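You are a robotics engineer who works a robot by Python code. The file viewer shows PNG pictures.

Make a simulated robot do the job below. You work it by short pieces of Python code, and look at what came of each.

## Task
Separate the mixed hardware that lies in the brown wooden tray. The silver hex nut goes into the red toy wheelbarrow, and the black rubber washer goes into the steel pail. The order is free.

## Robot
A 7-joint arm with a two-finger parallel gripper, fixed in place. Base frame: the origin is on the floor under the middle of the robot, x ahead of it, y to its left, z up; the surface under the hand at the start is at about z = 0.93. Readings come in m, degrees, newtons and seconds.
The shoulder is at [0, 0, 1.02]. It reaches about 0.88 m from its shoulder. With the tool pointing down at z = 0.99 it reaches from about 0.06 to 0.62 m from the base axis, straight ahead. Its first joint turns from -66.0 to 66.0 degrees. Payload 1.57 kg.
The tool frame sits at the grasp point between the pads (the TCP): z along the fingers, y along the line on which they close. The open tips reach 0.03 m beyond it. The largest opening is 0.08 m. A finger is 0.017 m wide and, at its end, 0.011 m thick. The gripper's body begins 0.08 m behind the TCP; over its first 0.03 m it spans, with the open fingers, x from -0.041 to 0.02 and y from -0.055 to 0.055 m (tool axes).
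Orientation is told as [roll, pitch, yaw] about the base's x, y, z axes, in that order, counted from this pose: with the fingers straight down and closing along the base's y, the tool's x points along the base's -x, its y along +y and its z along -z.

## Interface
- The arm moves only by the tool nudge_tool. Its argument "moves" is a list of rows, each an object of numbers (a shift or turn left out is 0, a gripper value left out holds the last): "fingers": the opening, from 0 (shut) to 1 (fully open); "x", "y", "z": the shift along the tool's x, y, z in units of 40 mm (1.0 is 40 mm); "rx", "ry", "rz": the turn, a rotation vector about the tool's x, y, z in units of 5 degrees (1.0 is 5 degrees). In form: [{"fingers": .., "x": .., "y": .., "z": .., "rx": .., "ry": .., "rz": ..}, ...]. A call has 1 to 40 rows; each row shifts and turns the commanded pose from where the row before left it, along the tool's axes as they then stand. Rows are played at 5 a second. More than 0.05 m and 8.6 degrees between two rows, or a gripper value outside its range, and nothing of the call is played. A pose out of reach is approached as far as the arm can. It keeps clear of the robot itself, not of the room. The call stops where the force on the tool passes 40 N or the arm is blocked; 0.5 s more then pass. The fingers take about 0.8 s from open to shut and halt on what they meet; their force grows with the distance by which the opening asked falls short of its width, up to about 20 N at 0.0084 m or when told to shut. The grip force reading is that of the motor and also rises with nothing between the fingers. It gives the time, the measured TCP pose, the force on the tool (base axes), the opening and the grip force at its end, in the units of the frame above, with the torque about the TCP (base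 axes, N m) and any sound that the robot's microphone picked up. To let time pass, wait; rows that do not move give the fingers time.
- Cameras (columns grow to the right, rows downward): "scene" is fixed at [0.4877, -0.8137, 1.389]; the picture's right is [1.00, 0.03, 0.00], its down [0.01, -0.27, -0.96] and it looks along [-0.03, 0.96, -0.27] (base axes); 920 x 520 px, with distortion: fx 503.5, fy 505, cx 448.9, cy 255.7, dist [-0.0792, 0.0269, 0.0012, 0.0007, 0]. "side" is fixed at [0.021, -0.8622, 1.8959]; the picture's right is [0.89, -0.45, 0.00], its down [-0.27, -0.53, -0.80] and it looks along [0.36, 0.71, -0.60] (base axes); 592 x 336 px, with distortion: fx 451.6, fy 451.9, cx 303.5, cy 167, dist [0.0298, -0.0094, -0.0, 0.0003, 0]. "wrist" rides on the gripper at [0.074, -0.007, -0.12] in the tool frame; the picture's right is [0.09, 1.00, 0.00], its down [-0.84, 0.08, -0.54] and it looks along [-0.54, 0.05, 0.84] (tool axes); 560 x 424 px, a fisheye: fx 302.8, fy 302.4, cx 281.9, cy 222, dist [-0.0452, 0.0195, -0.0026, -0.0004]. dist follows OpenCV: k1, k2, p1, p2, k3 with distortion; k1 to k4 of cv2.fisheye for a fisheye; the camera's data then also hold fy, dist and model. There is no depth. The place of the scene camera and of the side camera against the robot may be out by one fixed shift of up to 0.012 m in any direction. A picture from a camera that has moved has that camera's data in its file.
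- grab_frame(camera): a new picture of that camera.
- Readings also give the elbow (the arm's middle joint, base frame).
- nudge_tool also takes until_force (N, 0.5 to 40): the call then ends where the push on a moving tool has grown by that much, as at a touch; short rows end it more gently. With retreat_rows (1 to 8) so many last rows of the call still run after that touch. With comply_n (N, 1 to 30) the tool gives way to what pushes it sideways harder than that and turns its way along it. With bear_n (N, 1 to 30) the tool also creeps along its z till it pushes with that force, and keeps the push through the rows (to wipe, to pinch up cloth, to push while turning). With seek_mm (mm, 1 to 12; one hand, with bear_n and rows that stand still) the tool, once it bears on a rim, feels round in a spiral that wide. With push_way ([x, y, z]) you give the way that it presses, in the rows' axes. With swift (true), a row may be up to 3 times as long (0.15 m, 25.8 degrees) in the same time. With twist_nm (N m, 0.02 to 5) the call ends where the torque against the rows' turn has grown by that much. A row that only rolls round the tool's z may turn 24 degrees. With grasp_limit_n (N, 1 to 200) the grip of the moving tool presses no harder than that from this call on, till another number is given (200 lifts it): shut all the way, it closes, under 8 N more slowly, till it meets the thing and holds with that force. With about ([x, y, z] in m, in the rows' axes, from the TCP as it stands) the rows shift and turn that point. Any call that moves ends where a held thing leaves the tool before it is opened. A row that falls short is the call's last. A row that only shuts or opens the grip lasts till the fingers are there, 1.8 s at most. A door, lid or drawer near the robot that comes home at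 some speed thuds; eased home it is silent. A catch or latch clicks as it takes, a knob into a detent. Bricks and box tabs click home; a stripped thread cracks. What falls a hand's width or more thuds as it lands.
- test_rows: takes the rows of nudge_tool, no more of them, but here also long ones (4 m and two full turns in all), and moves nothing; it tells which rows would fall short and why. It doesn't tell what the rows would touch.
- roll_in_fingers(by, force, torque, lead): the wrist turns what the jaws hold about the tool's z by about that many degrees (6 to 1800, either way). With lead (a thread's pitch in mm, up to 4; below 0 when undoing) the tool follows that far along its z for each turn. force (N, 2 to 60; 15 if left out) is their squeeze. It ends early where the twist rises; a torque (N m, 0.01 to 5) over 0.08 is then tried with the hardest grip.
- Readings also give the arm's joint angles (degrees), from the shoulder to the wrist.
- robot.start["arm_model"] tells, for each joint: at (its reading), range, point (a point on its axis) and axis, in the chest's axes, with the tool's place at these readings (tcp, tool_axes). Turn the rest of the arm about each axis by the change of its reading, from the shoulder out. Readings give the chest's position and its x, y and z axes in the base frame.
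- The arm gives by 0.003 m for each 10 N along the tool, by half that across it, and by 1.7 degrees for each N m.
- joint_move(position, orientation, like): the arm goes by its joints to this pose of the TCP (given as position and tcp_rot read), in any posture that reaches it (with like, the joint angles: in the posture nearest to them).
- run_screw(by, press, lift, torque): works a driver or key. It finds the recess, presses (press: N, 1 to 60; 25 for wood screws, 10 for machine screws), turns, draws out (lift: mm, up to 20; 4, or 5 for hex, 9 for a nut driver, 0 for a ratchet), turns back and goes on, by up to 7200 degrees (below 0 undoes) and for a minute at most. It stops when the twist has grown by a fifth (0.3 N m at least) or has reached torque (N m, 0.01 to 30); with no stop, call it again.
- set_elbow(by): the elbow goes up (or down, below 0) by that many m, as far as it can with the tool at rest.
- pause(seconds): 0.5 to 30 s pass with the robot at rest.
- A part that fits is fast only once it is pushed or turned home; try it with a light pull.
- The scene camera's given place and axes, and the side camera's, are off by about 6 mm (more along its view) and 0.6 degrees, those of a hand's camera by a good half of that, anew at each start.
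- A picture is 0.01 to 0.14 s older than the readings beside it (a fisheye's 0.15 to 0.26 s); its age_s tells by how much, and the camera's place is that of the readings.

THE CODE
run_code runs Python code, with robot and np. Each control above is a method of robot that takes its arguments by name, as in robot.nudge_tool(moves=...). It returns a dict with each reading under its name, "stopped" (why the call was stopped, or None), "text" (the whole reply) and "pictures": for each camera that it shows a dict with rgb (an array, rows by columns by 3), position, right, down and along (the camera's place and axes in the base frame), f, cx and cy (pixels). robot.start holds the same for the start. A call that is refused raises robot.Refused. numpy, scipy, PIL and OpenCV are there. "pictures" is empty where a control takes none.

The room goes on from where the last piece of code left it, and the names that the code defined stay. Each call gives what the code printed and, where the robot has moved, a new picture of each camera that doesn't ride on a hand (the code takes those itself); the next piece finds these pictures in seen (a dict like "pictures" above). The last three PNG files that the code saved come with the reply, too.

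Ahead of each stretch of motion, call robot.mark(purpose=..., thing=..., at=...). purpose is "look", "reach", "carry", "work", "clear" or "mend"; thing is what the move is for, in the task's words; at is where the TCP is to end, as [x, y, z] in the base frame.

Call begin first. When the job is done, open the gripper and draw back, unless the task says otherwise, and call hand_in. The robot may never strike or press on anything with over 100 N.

Request:
begin()

```text
The code runs in /workdir/runs/start0.
t: 0.0
position: [0.264, -0.0056, 1.2407]
tcp_rot: [0.0, 0.0, 0.1]
contact_force: [0.4, -0.4, -0.4]
moment: [-0.03, 0.02, -0.03]
gripper_width: 0.0797
finger_force: 0.0
joint angles: [1.2, -7.2, -0.1, 88.8, 0.0, 98.5, -1.2]
elbow: [-0.0198, 0.0011, 1.3887]
chest position: [0.0001, 0.0011, 1.0203]
chest axes: [[1.0, 0.0, 0.0], [0.0, 1.0, 0.0], [0.0, 0.0, 1.0]]
at 0 s; pictures: scene, side
```

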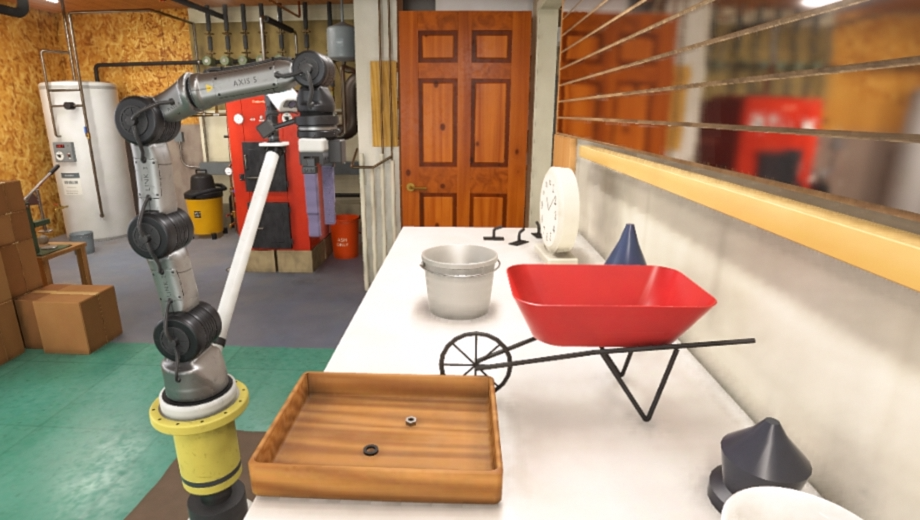

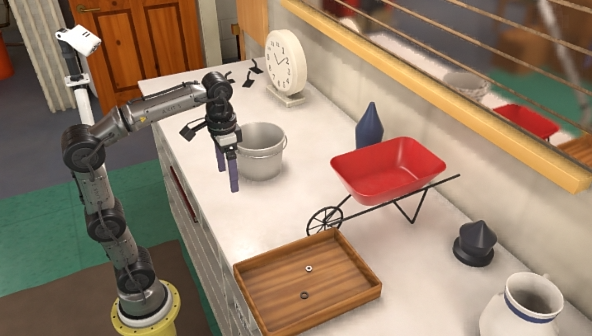

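```python
import cv2
from PIL import Image
s=robot.start
for k,v in s.items():
    if k!='pictures': print(k, v)
for c,p in s['pictures'].items():
    print(c,{k:(v if k!='rgb' else v.shape) for k,v in p.items()})
w=robot.grab_frame(camera='wrist')
print({k:v for k,v in w.items() if k!='pictures'})
p=w['pictures']['wrist']
print({k:(v if k!='rgb' else v.shape) for k,v in p.items()})
def save(img,name,box=None,sc=1):
    im=Image.fromarray(np.asarray(img).astype(np.uint8))
    if box: im=im.crop(box)
    im=im.resize((int(im.width*sc),int(im.height*sc)),Image.BICUBIC)
    im.save(name)
save(p['rgb'],'w0.png',None,2)
save(s['pictures']['scene']['rgb'],'sc0.png',(230,210,780,520),3)
save(s['pictures']['side']['rgb'],'si0.png',(200,100,480,336),4)
```

```text
stopped None
text t: 0.0
position: [0.264, -0.0056, 1.2407]
tcp_rot: [0.0, 0.0, 0.1]
contact_force: [0.4, -0.4, -0.4]
moment: [-0.03, 0.02, -0.03]
gripper_width: 0.0797
finger_force: 0.0
joint angles: [1.2, -7.2, -0.1, 88.8, 0.0, 98.5, -1.2]
elbow: [-0.0198, 0.0011, 1.3887]
chest position: [0.0001, 0.0011, 1.0203]
chest axes: [[1.0, 0.0, 0.0], [0.0, 1.0, 0.0], [0.0, 0.0, 1.0]]
t 0.0
position [0.264, -0.0056, 1.2407]
tcp_rot [0.0, 0.0, 0.1]
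contact_force [0.4, -0.4, -0.4]
moment [-0.03, 0.02, -0.03]
gripper_width 0.0797
finger_force 0.0
joint angles [1.2, -7.2, -0.1, 88.8, 0.0, 98.5, -1.2]
elbow [-0.0198, 0.0011, 1.3887]
chest position [0.0001, 0.0011, 1.0203]
chest axes [[1.0, 0.0, 0.0], [0.0, 1.0, 0.0], [0.0, 0.0, 1.0]]
arm_model {'at': [1.17, -7.25, -0.06, 88.82, -0.01, 98.49, -1.17], 'range': [[-64.0, 64.0], [-84.0, 118.0], [-26.0, 95.0], [2.0, 147.0], [-164.0, 164.0], [-115.0, 115.0], [-172.0, 172.0]], 'point': [[0.0, 0.0, -0.118], [0.0, 0.0, 0.0], [-0.0233, 0.0005, 0.1833], [-0.0184, 0.0004, 0.3703], [0.0693, -0.0014, 0.4123], [0.2646, -0.0054, 0.4415], [0.2646, -0.0054, 0.3755]], 'axis': [[0.0, 0.0, -1.0], [0.0205, 0.9998, 0.0], [0.0205, 0.9998, 0.0], [0.0205, 0.9998, 0.0], [0.9888, -0.0202, 0.1476], [0.0205, 0.9998, -0.0001], [0.0, -0.0001, -1.0]], 'slides': [False, False, False, False, False, False, False], 'tcp': [0.2646, -0.0054, 0.2205], 'tool_axes': [[-1.0, 0.0, 0.0], [0.0, 1.0, -0.0001], [0.0, -0.0001, -1.0]]}
scene {'position': array([ 0.4877, -0.8137,  1.389 ]), 'right': array([0.9994, 0.0343, 0.    ]), 'down': array([ 0.0091, -0.2656, -0.964 ]), 'along': array([-0.0331,  0.9635, -0.2657]), 'f': 503.5, 'cx': 448.9, 'cy': 255.7, 'fy': 505.0, 'dist': array([-0.0792,  0.0269,  0.0012,  0.0007,  0.    ]), 'model': 'radial', 'age_s': 0.031, 'rgb': (520, 920, 3)}
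wrist {'position': array([ 0.1888, -0.0131,  1.3603]), 'right': array([-9.280e-02,  9.957e-01,  5.000e-04]), 'down': array([0.8365, 0.0777, 0.5424]), 'along': array([ 0.54  ,  0.0507, -0.8402]), 'f': 302.8, 'cx': 281.9, 'cy': 222.0, 'fy': 302.4, 'dist': array([-0.0452,  0.0195, -0.0026, -0.0004]), 'model': 'fisheye', 'age_s': 0.187, 'rgb': (424, 560, 3)}
side {'position': array([ 0.021 , -0.8622,  1.8959]), 'right': array([ 0.8923, -0.4515,  0.    ]), 'down': array([-0.2704, -0.5343, -0.8009]), 'along': array([ 0.3616,  0.7146, -0.5988]), 'f': 451.6, 'cx': 303.5, 'cy': 167.0, 'fy': 451.9, 'dist': array([ 0.0298, -0.0094, -0.    ,  0.0003,  0.    ]), 'model': 'radial', 'age_s': 0.026, 'rgb': (336, 592, 3)}
{'stopped': None, 'text': 'taken', 'taken': ''}
{'position': array([ 0.1888, -0.0131,  1.3603]), 'right': array([-9.280e-02,  9.957e-01,  5.000e-04]), 'down': array([0.8365, 0.0777, 0.5424]), 'along': array([ 0.54  ,  0.0507, -0.8402]), 'f': 302.8, 'cx': 281.9, 'cy': 222.0, 'fy': 302.4, 'dist': array([-0.0452,  0.0195, -0.0026, -0.0004]), 'model': 'fisheye', 'age_s': 0.187, 'rgb': (424, 560, 3)}
at 0 s; pictures: w0.png, sc0.png, si0.png
```

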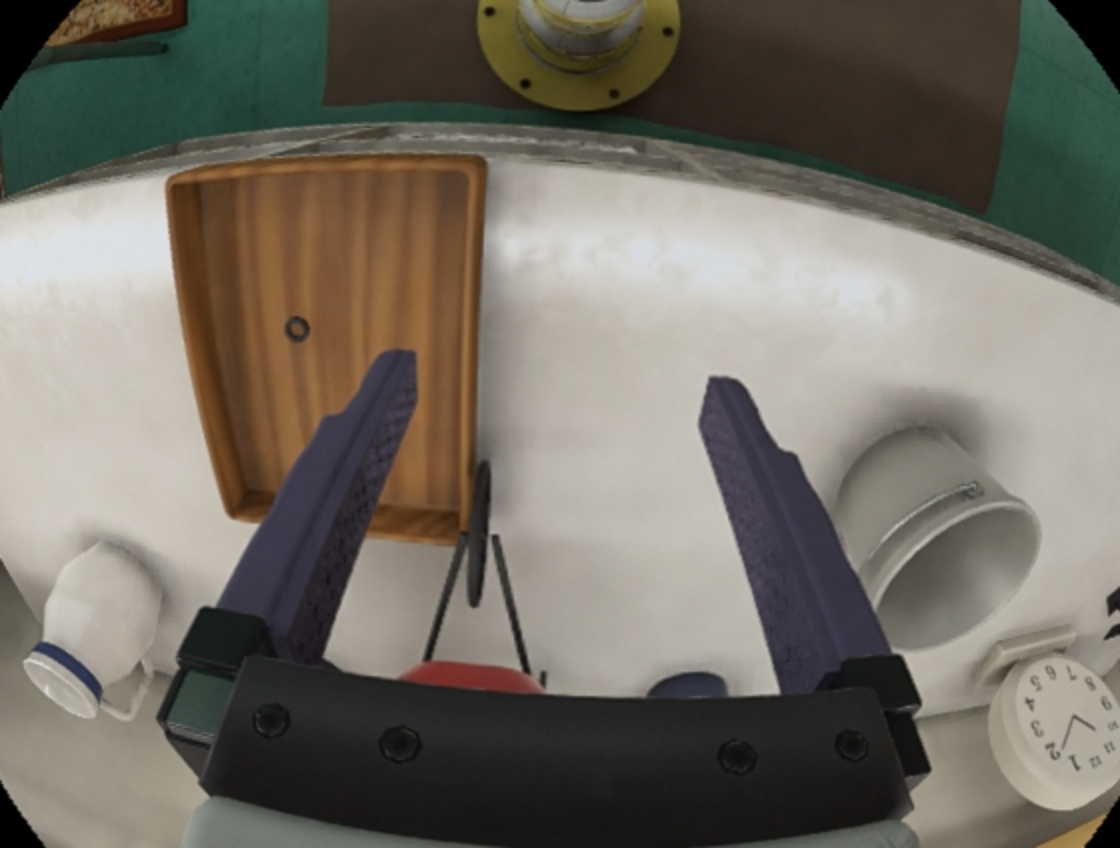

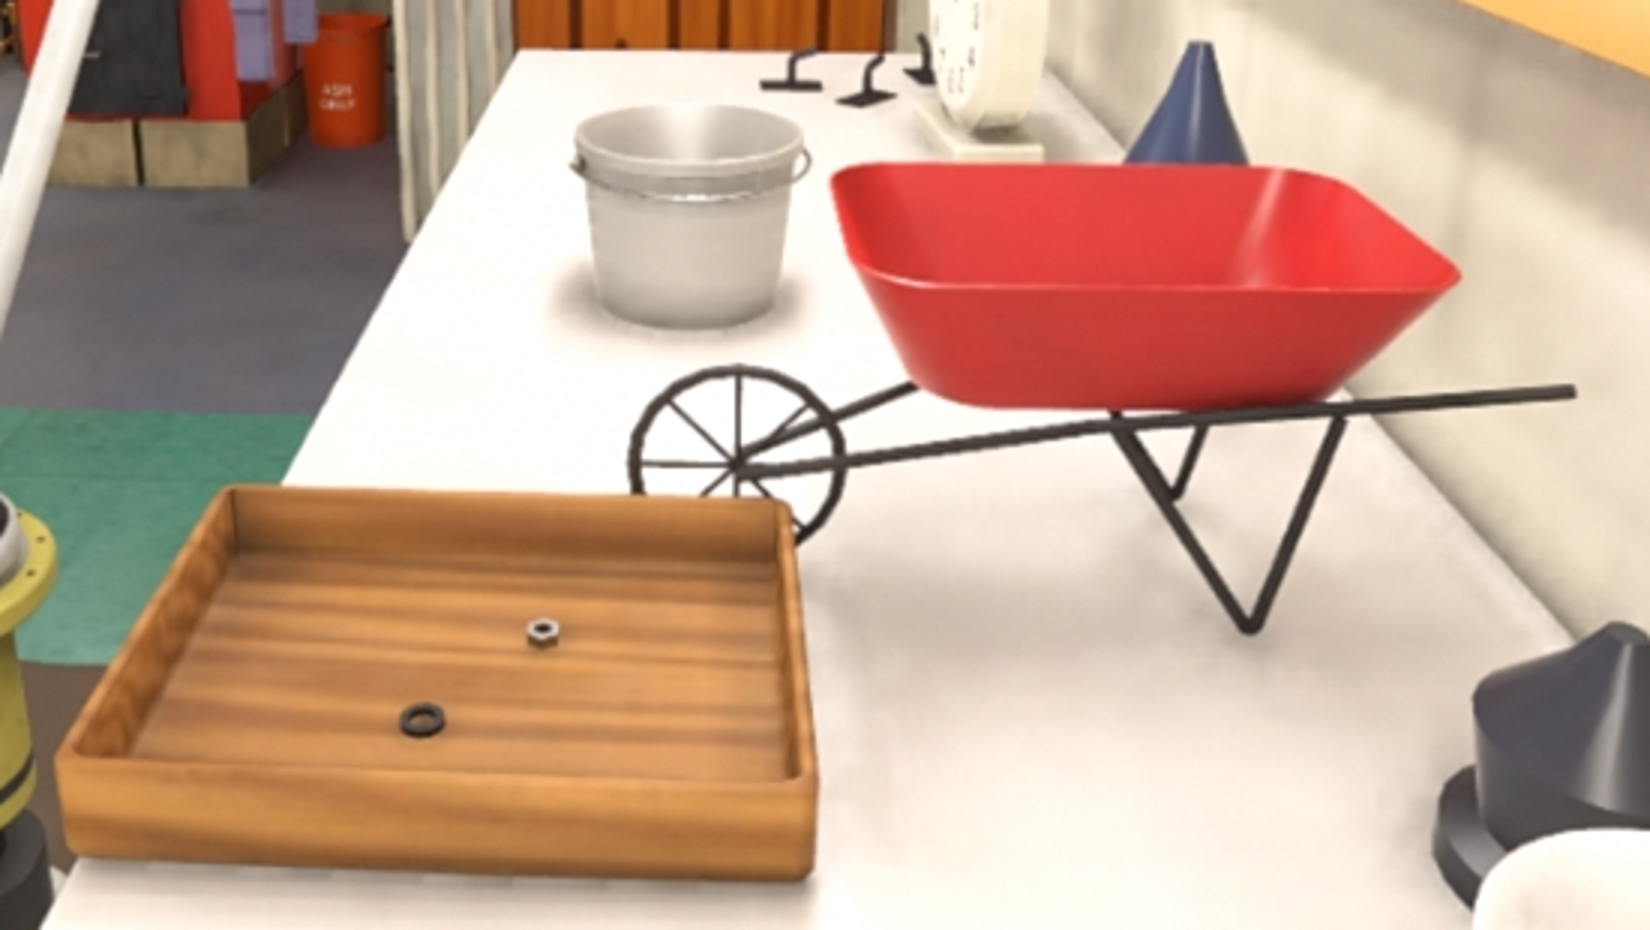

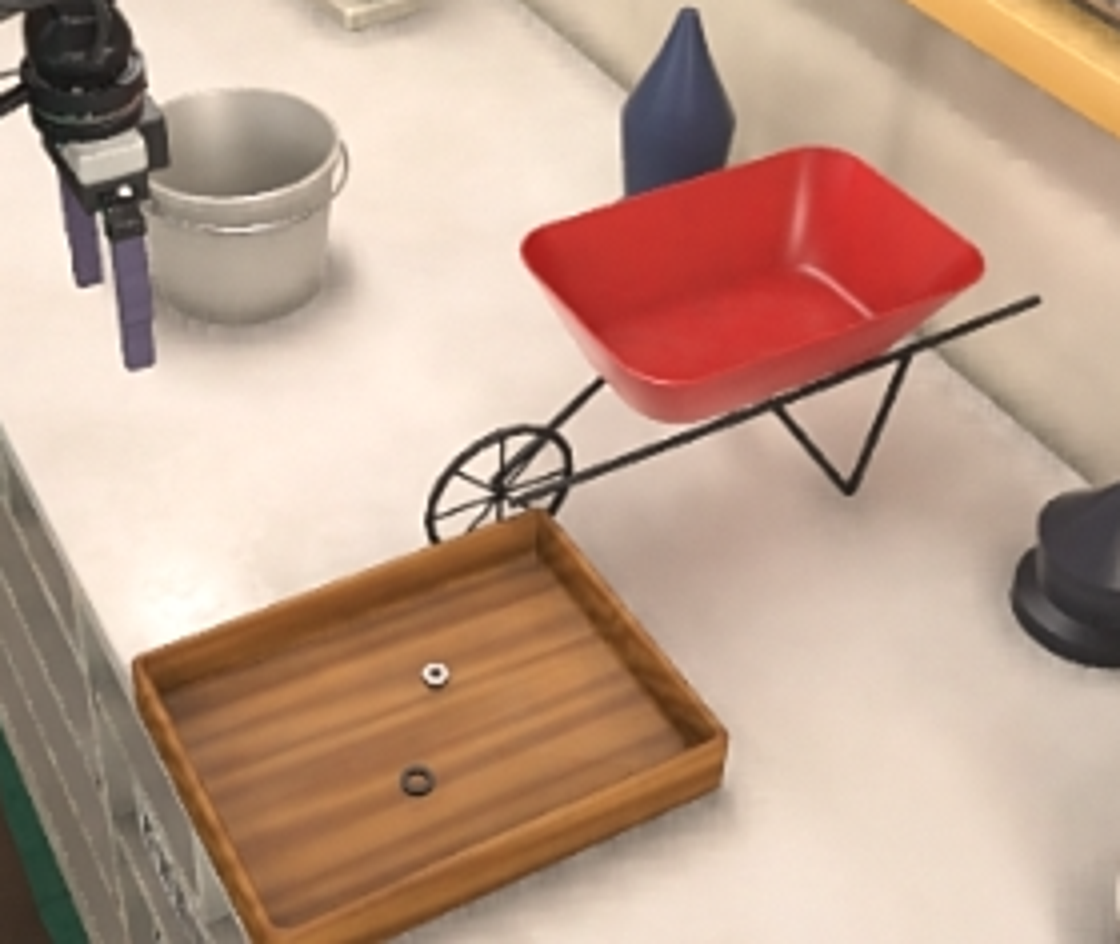

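```python
from scipy.spatial.transform import Rotation as Rot
def ray(p,u,v):
    K=np.array([[p['f'],0,p['cx']],[0,p['fy'],p['cy']],[0,0,1.]])
    pt=np.array([[[u,v]]],float)
    if p['model']=='fisheye': n=cv2.fisheye.undistortPoints(pt,K,np.array(p['dist']))[0,0]
    else: n=cv2.undistortPointsIter(pt,K,np.array(p['dist']),None,None,(3,100,1e-10))[0,0]
    d=n[0]*np.array(p['right'])+n[1]*np.array(p['down'])+np.array(p['along'])
    return np.array(p['position']),d/np.linalg.norm(d)
def proj(p,X):
    X=np.atleast_2d(np.array(X,float))-p['position']
    c=np.stack([X@p['right'],X@p['down'],X@p['along']],1)
    K=np.array([[p['f'],0,p['cx']],[0,p['fy'],p['cy']],[0,0,1.]])
    if p['model']=='fisheye': o,_=cv2.fisheye.projectPoints(c[None],np.zeros(3),np.zeros(3),K,np.array(p['dist']))
    else: o,_=cv2.projectPoints(c,np.zeros(3),np.zeros(3),K,np.array(p['dist']))
    return o.reshape(-1,2)
def onz(p,u,v,z):
    o,d=ray(p,u,v); return o+d*(z-o[2])/d[2]
def tri(*obs):
    A=np.zeros((3,3));b=np.zeros(3);rs=[ray(*o) for o in obs]
    for o,d in rs:
        M=np.eye(3)-np.outer(d,d);A+=M;b+=M@o
    X=np.linalg.solve(A,b)
    return X.round(4),[round(float(np.linalg.norm(np.cross(X-o,d))),4) for o,d in rs]
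SC,SI,W0=s['pictures']['scene'],s['pictures']['side'],s['pictures']['wrist']
sc=lambda u,v:(SC,230+(u+.5)/3-.5,210+(v+.5)/3-.5)
si=lambda u,v:(SI,200+(u+.5)/4-.5,100+(v+.5)/4-.5)
w0=lambda u,v:(W0,(u+.5)/2-.5,(v+.5)/2-.5)
print('nut',tri(sc(543,629),si(435,674)))
print('washer',tri(sc(422,718),si(417,780)),tri(sc(422,718),si(417,780),w0(297,328)))
print('tray corners top')
print(tri(sc(226,487),si(135,660),w0(484,158)))
print(tri(sc(790,499),si(540,509),w0(466,543)))
print(tri(sc(815,782),si(727,735),w0(228,517)))
print(tri(sc(60,760),w0(168,180)))
print('wheel hub',tri(sc(738,465),si(500,487)))
print('barrow leg',tri(sc(1249,632),si(850,493)))
print('handle',tri(sc(1574,391),si(1039,299)))
print('barrow corners', tri(sc(840,172),si(527,240)),tri(sc(1310,170),si(825,149)),tri(sc(1457,280),si(983,268)),tri(sc(890,282),si(650,380)))
print('pail rim centre',tri(sc(689,134),si(240,142),w0(955,576)))
for z in (1.04,1.05,1.06,1.07):
    print(z,[onz(*a,z).round(3) for a in (sc(574,134),sc(804,134),sc(689,103),sc(689,167))])
    print(z,[onz(*a,z).round(3) for a in (si(240,88),si(240,197),si(340,138))])
```

```text
nut (array([ 0.4044, -0.1342,  0.9374]), [0.0005, 0.0005])
washer (array([ 0.3544, -0.2052,  0.9345]), [0.0003, 0.0003]) (array([ 0.3584, -0.2094,  0.9408]), [0.0039, 0.0057, 0.0089])
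tray corners top
(array([ 0.2217, -0.0611,  0.9751]), [0.0037, 0.0039, 0.0072])
(array([ 0.5329, -0.0639,  0.9791]), [0.0028, 0.0073, 0.0064])
(array([ 0.5343, -0.2938,  0.9791]), [0.004, 0.0054, 0.0069])
(array([ 0.2283, -0.2992,  0.9782]), [0.0066, 0.0066])
wheel hub (array([ 0.507 , -0.0369,  0.9836]), [0.0006, 0.0006])
barrow leg (array([ 0.7791, -0.1078,  0.9231]), [0.0014, 0.0014])
handle (array([ 0.925 , -0.1149,  1.067 ]), [0.003, 0.003])
barrow corners (array([0.5666, 0.0402, 1.1348]), [0.0013, 0.0013]) (array([0.8419, 0.0478, 1.1326]), [0.005, 0.005]) (array([ 0.8496, -0.1245,  1.1289]), [0.0044, 0.0044]) (array([ 0.5756, -0.1146,  1.1218]), [0.0032, 0.0032])
pail rim centre (array([0.4705, 0.3409, 1.0743]), [0.0024, 0.0049, 0.0029])
1.04 [array([0.37 , 0.463, 1.04 ]), array([0.572, 0.47 , 1.04 ]), array([0.47 , 0.578, 1.04 ]), array([0.473, 0.365, 1.04 ])]
1.04 [array([0.52 , 0.478, 1.04 ]), array([0.453, 0.316, 1.04 ]), array([0.566, 0.361, 1.04 ])]
1.05 [array([0.374, 0.426, 1.05 ]), array([0.57 , 0.433, 1.05 ]), array([0.47 , 0.538, 1.05 ]), array([0.473, 0.331, 1.05 ])]
1.05 [array([0.514, 0.463, 1.05 ]), array([0.448, 0.302, 1.05 ]), array([0.559, 0.346, 1.05 ])]
1.06 [array([0.377, 0.39 , 1.06 ]), array([0.567, 0.396, 1.06 ]), array([0.471, 0.498, 1.06 ]), array([0.474, 0.297, 1.06 ])]
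1.06 [array([0.508, 0.447, 1.06 ]), array([0.443, 0.288, 1.06 ]), array([0.553, 0.332, 1.06 ])]
1.07 [array([0.38 , 0.353, 1.07 ]), array([0.565, 0.36 , 1.07 ]), array([0.471, 0.458, 1.07 ]), array([0.474, 0.263, 1.07 ])]
1.07 [array([0.502, 0.432, 1.07 ]), array([0.437, 0.274, 1.07 ]), array([0.547, 0.318, 1.07 ])]
at 0 s; pictures: none, as the robot has not moved
```

```python
from PIL import ImageDraw
R0=np.diag([-1.,1,-1])
def toolR(rpy): return Rot.from_euler('xyz',rpy,degrees=True).as_matrix()@R0
def over(p,pts,name,box=None,sc=1,r=2):
    im=Image.fromarray(p['rgb'])
    if box is None: box=(0,0,im.width,im.height)
    im=im.crop(box); im=im.resize((int(im.width*sc),int(im.height*sc)),Image.BICUBIC)
    d=ImageDraw.Draw(im)
    if len(pts):
        for u,v in proj(p,pts):
            x=(u-box[0]+.5)*sc-.5;y=(v-box[1]+.5)*sc-.5
            d.ellipse((x-r,y-r,x+r,y+r),fill=(0,255,0))
    im.save(name)
def tips(r):
    P=np.array(r['position']);R=toolR(r['tcp_rot']);h=r['gripper_width']/2
    return [P+R@np.array([a,sg*(h+b),0.03]) for sg in(-1,1) for a in(-.0085,.0085) for b in (0,.011)]
T=tips(s)
over(SC,T,'a.png',(280,140,360,250),9)
over(SI,T,'b.png',(200,130,260,205),12)
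over(W0,T,'c.png',(140,140,430,280),5)
```

```text
at 0 s; pictures: a.png, b.png, c.png
```

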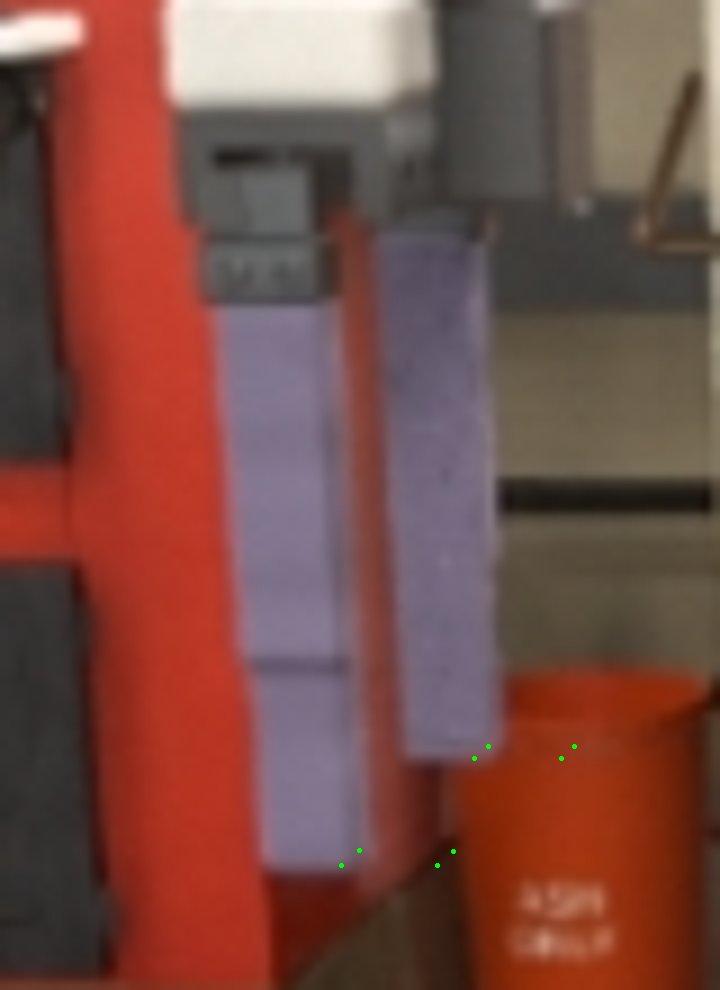

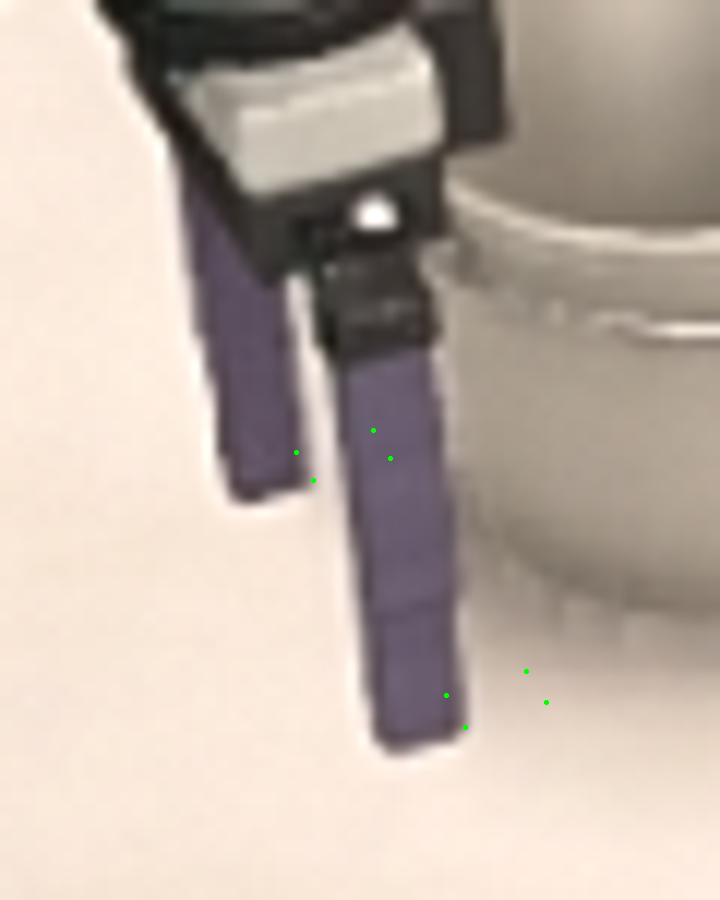

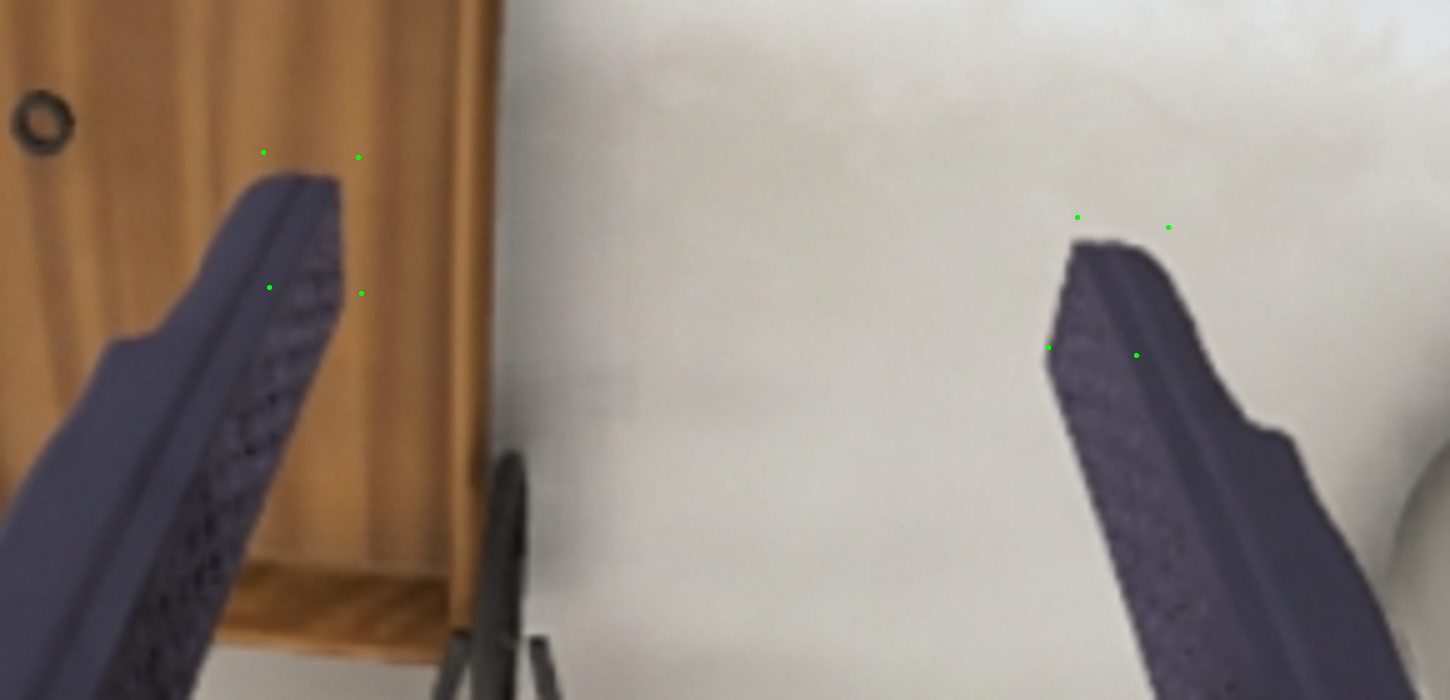

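```python
def avg(cam,n=6):
    ps=[robot.grab_frame(camera=cam)['pictures'][cam] for _ in range(n)]
    p=dict(ps[-1]); p['rgb']=np.mean([q['rgb'].astype(float) for q in ps],0).round().astype(np.uint8); return p
over(SC,[],'a.png',(355,405,430,465),14)
over(SI,[],'b.png',(290,255,325,305),18)
over(SI,[],'c.png',(320,125,470,225),9)
```

```text
at 0 s; pictures: a.png, b.png, c.png
```

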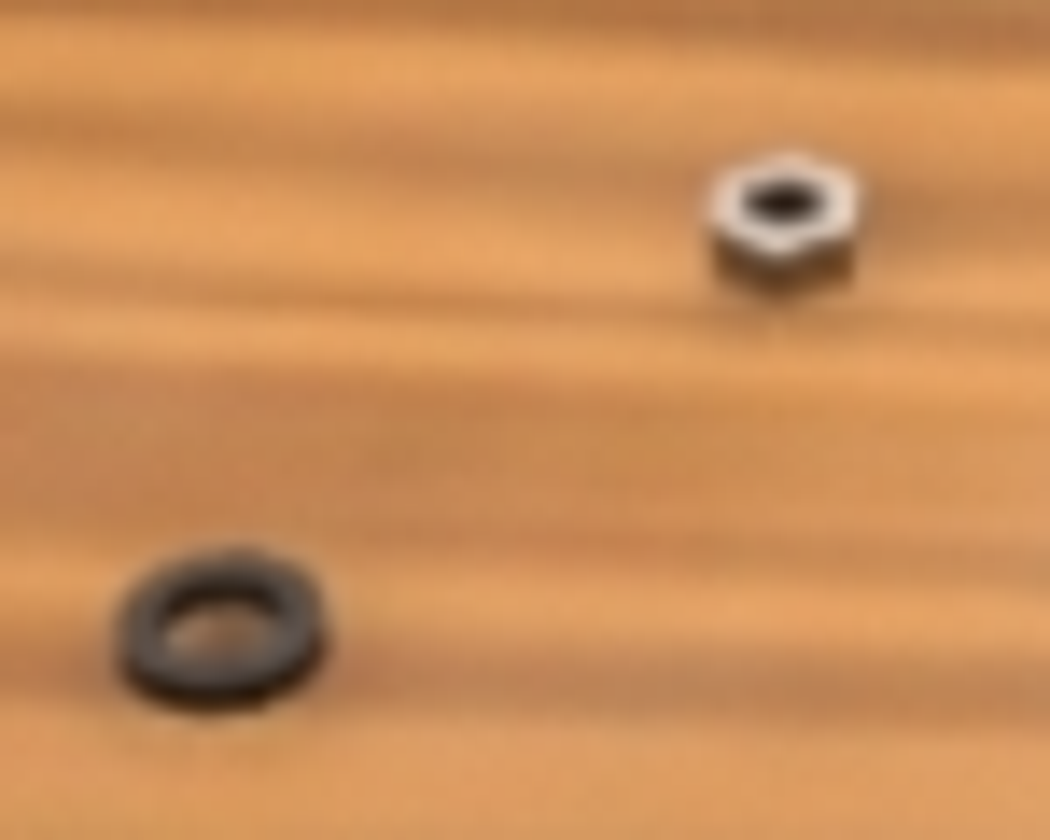

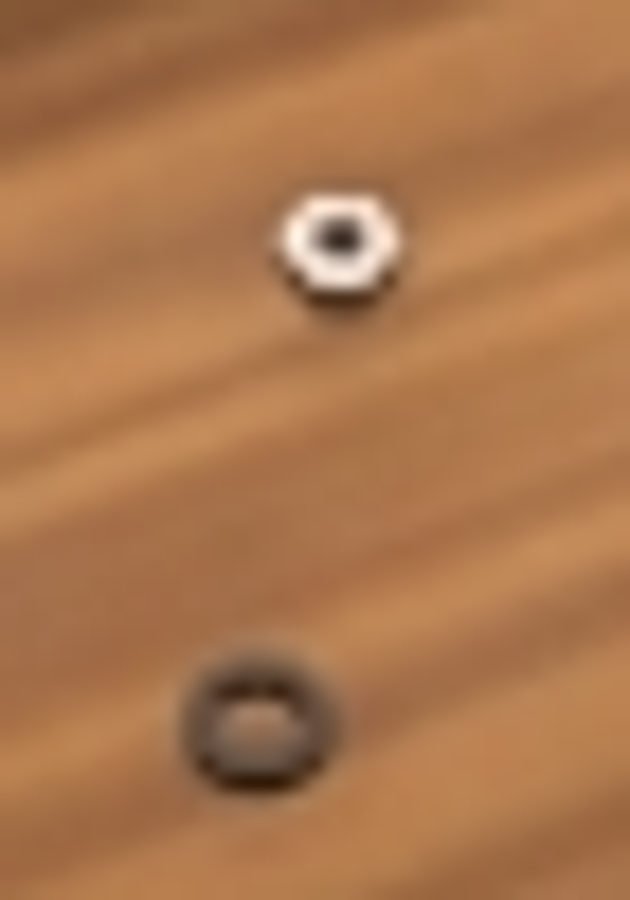

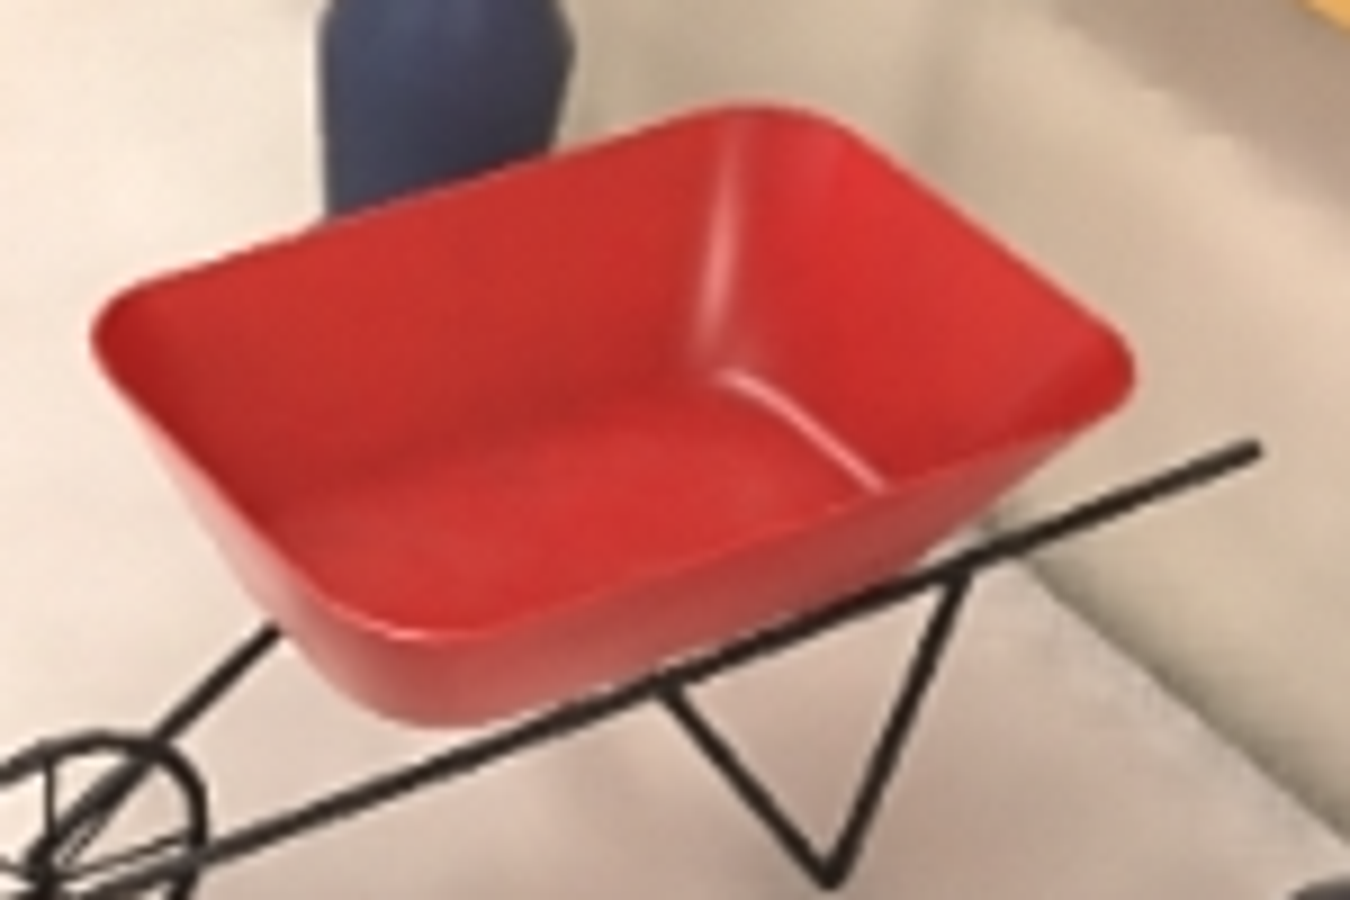

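```python
from scipy.optimize import least_squares
from scipy.spatial.transform import Slerp
def cr(p,box,k): return lambda u,v:(p,box[0]+(u+.5)/k-.5,box[1]+(v+.5)/k-.5)
SC['cam']='scene';SI['cam']='side';W0['cam']='wrist'
def fix(p,c):
    q=dict(p); A=np.stack([p['right'],p['down'],p['along']],1)
    U,_,Vt=np.linalg.svd(A);A=U@Vt
    e=c[p['cam']]
    B=A@Rot.from_rotvec(e[3:]).as_matrix()
    q['position']=p['position']+A@e[:3]+(c['sh'] if p['cam']!='wrist' else 0)
    q['right'],q['down'],q['along']=B.T
    return q
P0=np.array(s['position']);Rs=toolR(s['tcp_rot'])
tp=lambda a,b:P0+Rs@np.array([a,b,.03])
a=cr(SC,(280,140),9);b=cr(SI,(200,130),12);c=cr(W0,(140,140),5)
known=[(tp(0,-.049),a(310,871),.7),(tp(0,.04),a(450,760),.7),(tp(0,-.049),b(423,744),.7),(tp(0,.04),b(271,495),.7),
       (tp(0,-.03985),c(342,247),1.5),(tp(0,.03985),c(1060,302),1.5)]
a=cr(SC,(355,405),14);b=cr(SI,(290,255),18)
free={'nut':([a(783,203),b(340,240)],.4),'washer':([a(221,622),b(259,717),c(43,123)],.4),
 't1':([sc(226,487),si(135,660),w0(484,158)],1.5),'t2':([sc(790,499),si(540,509),w0(466,543)],1.5),'t3':([sc(815,782),si(727,735),w0(228,517)],1.5),'t4':([sc(60,760),w0(168,180)],1.5),
 'hub':([sc(738,465),si(500,487),w0(480,537)],1.),'leg':([sc(1249,632),si(850,493)],.7),'handle':([sc(1574,391),si(1039,299)],.7),'pail':([sc(689,133),si(240,141),w0(957,576)],2.)}
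def bundle():
    names=list(free); x0=np.concatenate([np.zeros(21)]+[tri(*free[n][0])[0] for n in names])
    def un(x): return {'scene':x[:6],'side':x[6:12],'wrist':x[12:18],'sh':x[18:21]}
    def f(x):
        c=un(x);r=[]
        sg=np.array([.004,.004,.006,.007,.007,.007])
        r+=[x[:6]/sg,x[6:12]/sg,x[12:18]/(sg*.55),x[18:21]/.006]
        for X,(p,u,v),g in known: r.append((proj(fix(p,c),X)[0]-[u,v])/g)
        for i,n in enumerate(names):
            for p,u,v in free[n][0]: r.append((proj(fix(p,c),x[21+3*i:24+3*i])[0]-[u,v])/free[n][1])
        return np.concatenate(r)
    o=least_squares(f,x0,x_scale=.01)
    sd=np.sqrt(np.diag(np.linalg.inv(o.jac.T@o.jac)))
    print('cost',o.cost,len(o.fun)-len(x0)); 
    for k,v in un(o.x).items(): print(k,v.round(4))
    pts={n:o.x[21+3*i:24+3*i] for i,n in enumerate(names)}
    for i,n in enumerate(names): print(n,pts[n].round(4),sd[21+3*i:24+3*i].round(4))
    return un(o.x),pts
C,PT=bundle()
q=fix(SC,C);n0=onz(q,*a(783,203)[1:],PT['nut'][2])
for uv in [(778,258),(856,232),(860,178),(790,150),(708,226)]:
    d=onz(q,*a(*uv)[1:],PT['nut'][2])-n0; print(np.degrees(np.arctan2(d[1],d[0])).round(),np.linalg.norm(d).round(4))

def rows_from(poses,P,R):
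    rows=[]
    for p,r,g in poses:
        d=R.T@(p-P)/.04; w=Rot.from_matrix(R.T@r).as_rotvec(degrees=True)/5
        row=dict(x=d[0],y=d[1],z=d[2],rx=w[0],ry=w[1],rz=w[2]); row={k:float(v) for k,v in row.items()}
        if g is not None: row['fingers']=float(g)
        rows.append(row);P,R=p,r
    return rows
from scipy.interpolate import BSpline
def path(r,ctrl,rpy=None,g=None,step=.03,n=None,turn=(0,1)):
    """smooth B-spline through control polygon, eased"""
    P=np.array(r['position']);R=toolR(r['tcp_rot'])
    cp=np.array([P]+[np.array(c,float) for c in ctrl]);k=min(2,len(cp)-1)
    t=np.r_[[0]*k,np.linspace(0,1,len(cp)-k+1),[1]*k]
    pts=BSpline(t,cp,k)(np.linspace(0,1,600));L=np.r_[0,np.cumsum(np.linalg.norm(np.diff(pts,axis=0),axis=1))]
    R1=R if rpy is None else toolR(rpy)
    sl=Slerp([0,1],Rot.from_matrix([R,R1]))
    if n is None: n=max(2,int(np.ceil(L[-1]/step))+3)
    i=np.arange(n);v=np.minimum(1,np.minimum(i+.8,n-i-.4)/3.);f=np.cumsum(v)/v.sum()
    poses=[]
    for u in f:
        p=np.array([np.interp(u*L[-1],L,pts[:,j]) for j in range(3)])
        gg=None if g is None else g[0]+(g[1]-g[0])*min(1,u/.8)
        poses.append((p,sl(float(np.clip((u-turn[0])/(turn[1]-turn[0]),0,1))).as_matrix(),gg))
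    return rows_from(poses,P,R),poses
N=PT['nut']
rows,poses=path(s,[[N[0],N[1],1.12],[N[0],N[1],1.02]],[0,0,-28],g=(1,.5),turn=(0,.85))
print(len(rows),robot.test_rows(moves=rows)['text'])
for tgt,rpy in [([.65,-.04,1.09],[0,-20,-4]),([.66,-.04,1.09],[0,-22,-4]),([.62,-.04,1.2],[0,-22,-4]),([.64,-.04,1.17],[0,-22,-4]),([.45,.335,1.15],[0,0,30]),([.45,.335,.98],[0,0,30])]:
    print(tgt,rpy,robot.test_rows(moves=rows_from([(np.array(tgt),toolR(rpy),None)],P0,Rs))['text'])
```

```text
cost 10.055001511733607 34
scene [ 0.002  -0.0004  0.0042 -0.0022  0.0009  0.0022]
side [ 0.0021 -0.0007  0.0002 -0.0011  0.0055  0.0062]
wrist [ 0.001  -0.0022  0.0014 -0.0019  0.0007  0.0005]
sh [0.0091 0.0033 0.001 ]
nut [ 0.417  -0.1396  0.9453] [0.0016 0.0026 0.0027]
washer [ 0.3675 -0.2079  0.9407] [0.0014 0.0017 0.0022]
t1 [ 0.2297 -0.058   0.9758] [0.0017 0.002  0.0031]
t2 [ 0.5442 -0.0629  0.9768] [0.0028 0.0027 0.0032]
t3 [ 0.5438 -0.2942  0.9784] [0.0027 0.0031 0.0032]
t4 [ 0.2329 -0.2934  0.978 ] [0.002  0.0028 0.0028]
hub [ 0.5179 -0.0494  0.993 ] [0.0022 0.0019 0.0025]
leg [ 0.7827 -0.1219  0.9358] [0.0049 0.006  0.0054]
handle [ 0.926  -0.1291  1.0761] [0.0066 0.0067 0.0046]
pail [0.4835 0.355  1.066 ] [0.0046 0.0083 0.0053]
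-87.0 0.0103
-31.0 0.0099
32.0 0.0094
92.0 0.0102
-149.0 0.009
14 every row is in reach
[0.65, -0.04, 1.09] [0, -20, -4] every row is in reach
[0.66, -0.04, 1.09] [0, -22, -4] every row is in reach
[0.62, -0.04, 1.2] [0, -22, -4] every row is in reach
[0.64, -0.04, 1.17] [0, -22, -4] every row is in reach
[0.45, 0.335, 1.15] [0, 0, 30] every row is in reach
[0.45, 0.335, 0.98] [0, 0, 30] every row is in reach
at 0 s; pictures: scene, side
```

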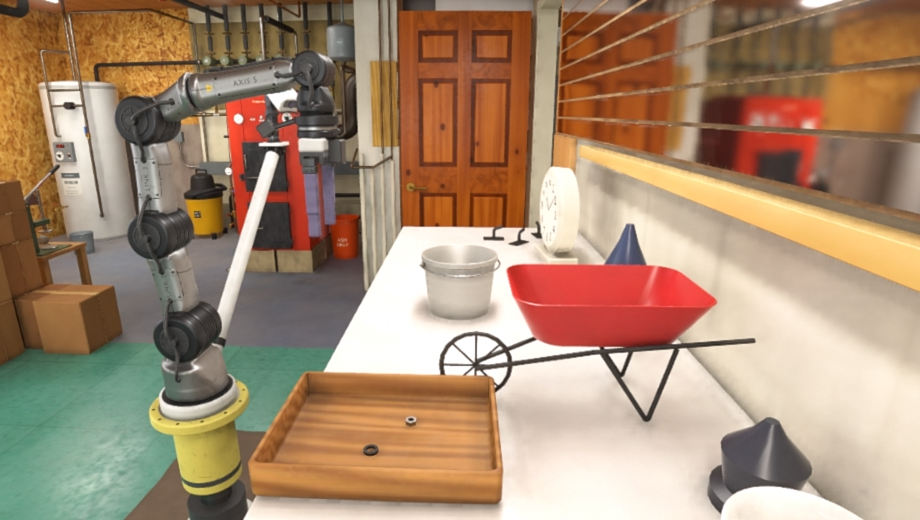

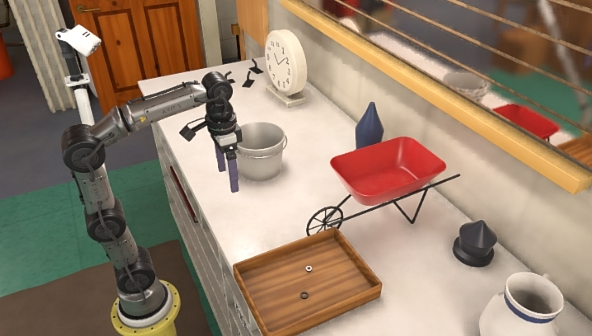

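```python
robot.mark(purpose='reach',thing='silver hex nut',at=[float(N[0]),float(N[1]),0.969])
r1=robot.nudge_tool(moves=rows);print(r1['text'])
def pic(cam):
    p=robot.grab_frame(camera=cam)['pictures'][cam];p['cam']=cam;return p
W1=pic('wrist');SC1=pic('scene');SI1=pic('side')
over(fix(W1,C),tips(r1)+[PT['nut'],PT['washer']],'a.png',None,2.5)
over(fix(W1,C),tips(r1)+[PT['nut'],PT['washer']],'b.png',(180,130,360,310),6)
over(fix(SC1,C),tips(r1)+[PT['nut'],PT['washer']],'c.png',(355,350,455,465),9)
```

```text
t: 3.3
position: [0.4182, -0.1382, 1.0188]
tcp_rot: [0.0, 0.0, -27.9]
contact_force: [-0.6, -0.1, -0.2]
moment: [0.0, -0.01, -0.01]
gripper_width: 0.0414
finger_force: 0.1
joint angles: [18.3, 15.9, 14.2, 86.5, 0.0, 63.4, 9.7]
elbow: [0.1601, -0.0542, 1.3437]
joints allow a turn about the tool's z of: [160.0, -180.0]
chest position: [0.0001, 0.0011, 1.0203]
chest axes: [[1.0, 0.0, 0.0], [0.0, 1.0, 0.0], [0.0, 0.0, 1.0]]
at 3 s; pictures: scene, side, a.png, b.png, c.png
```

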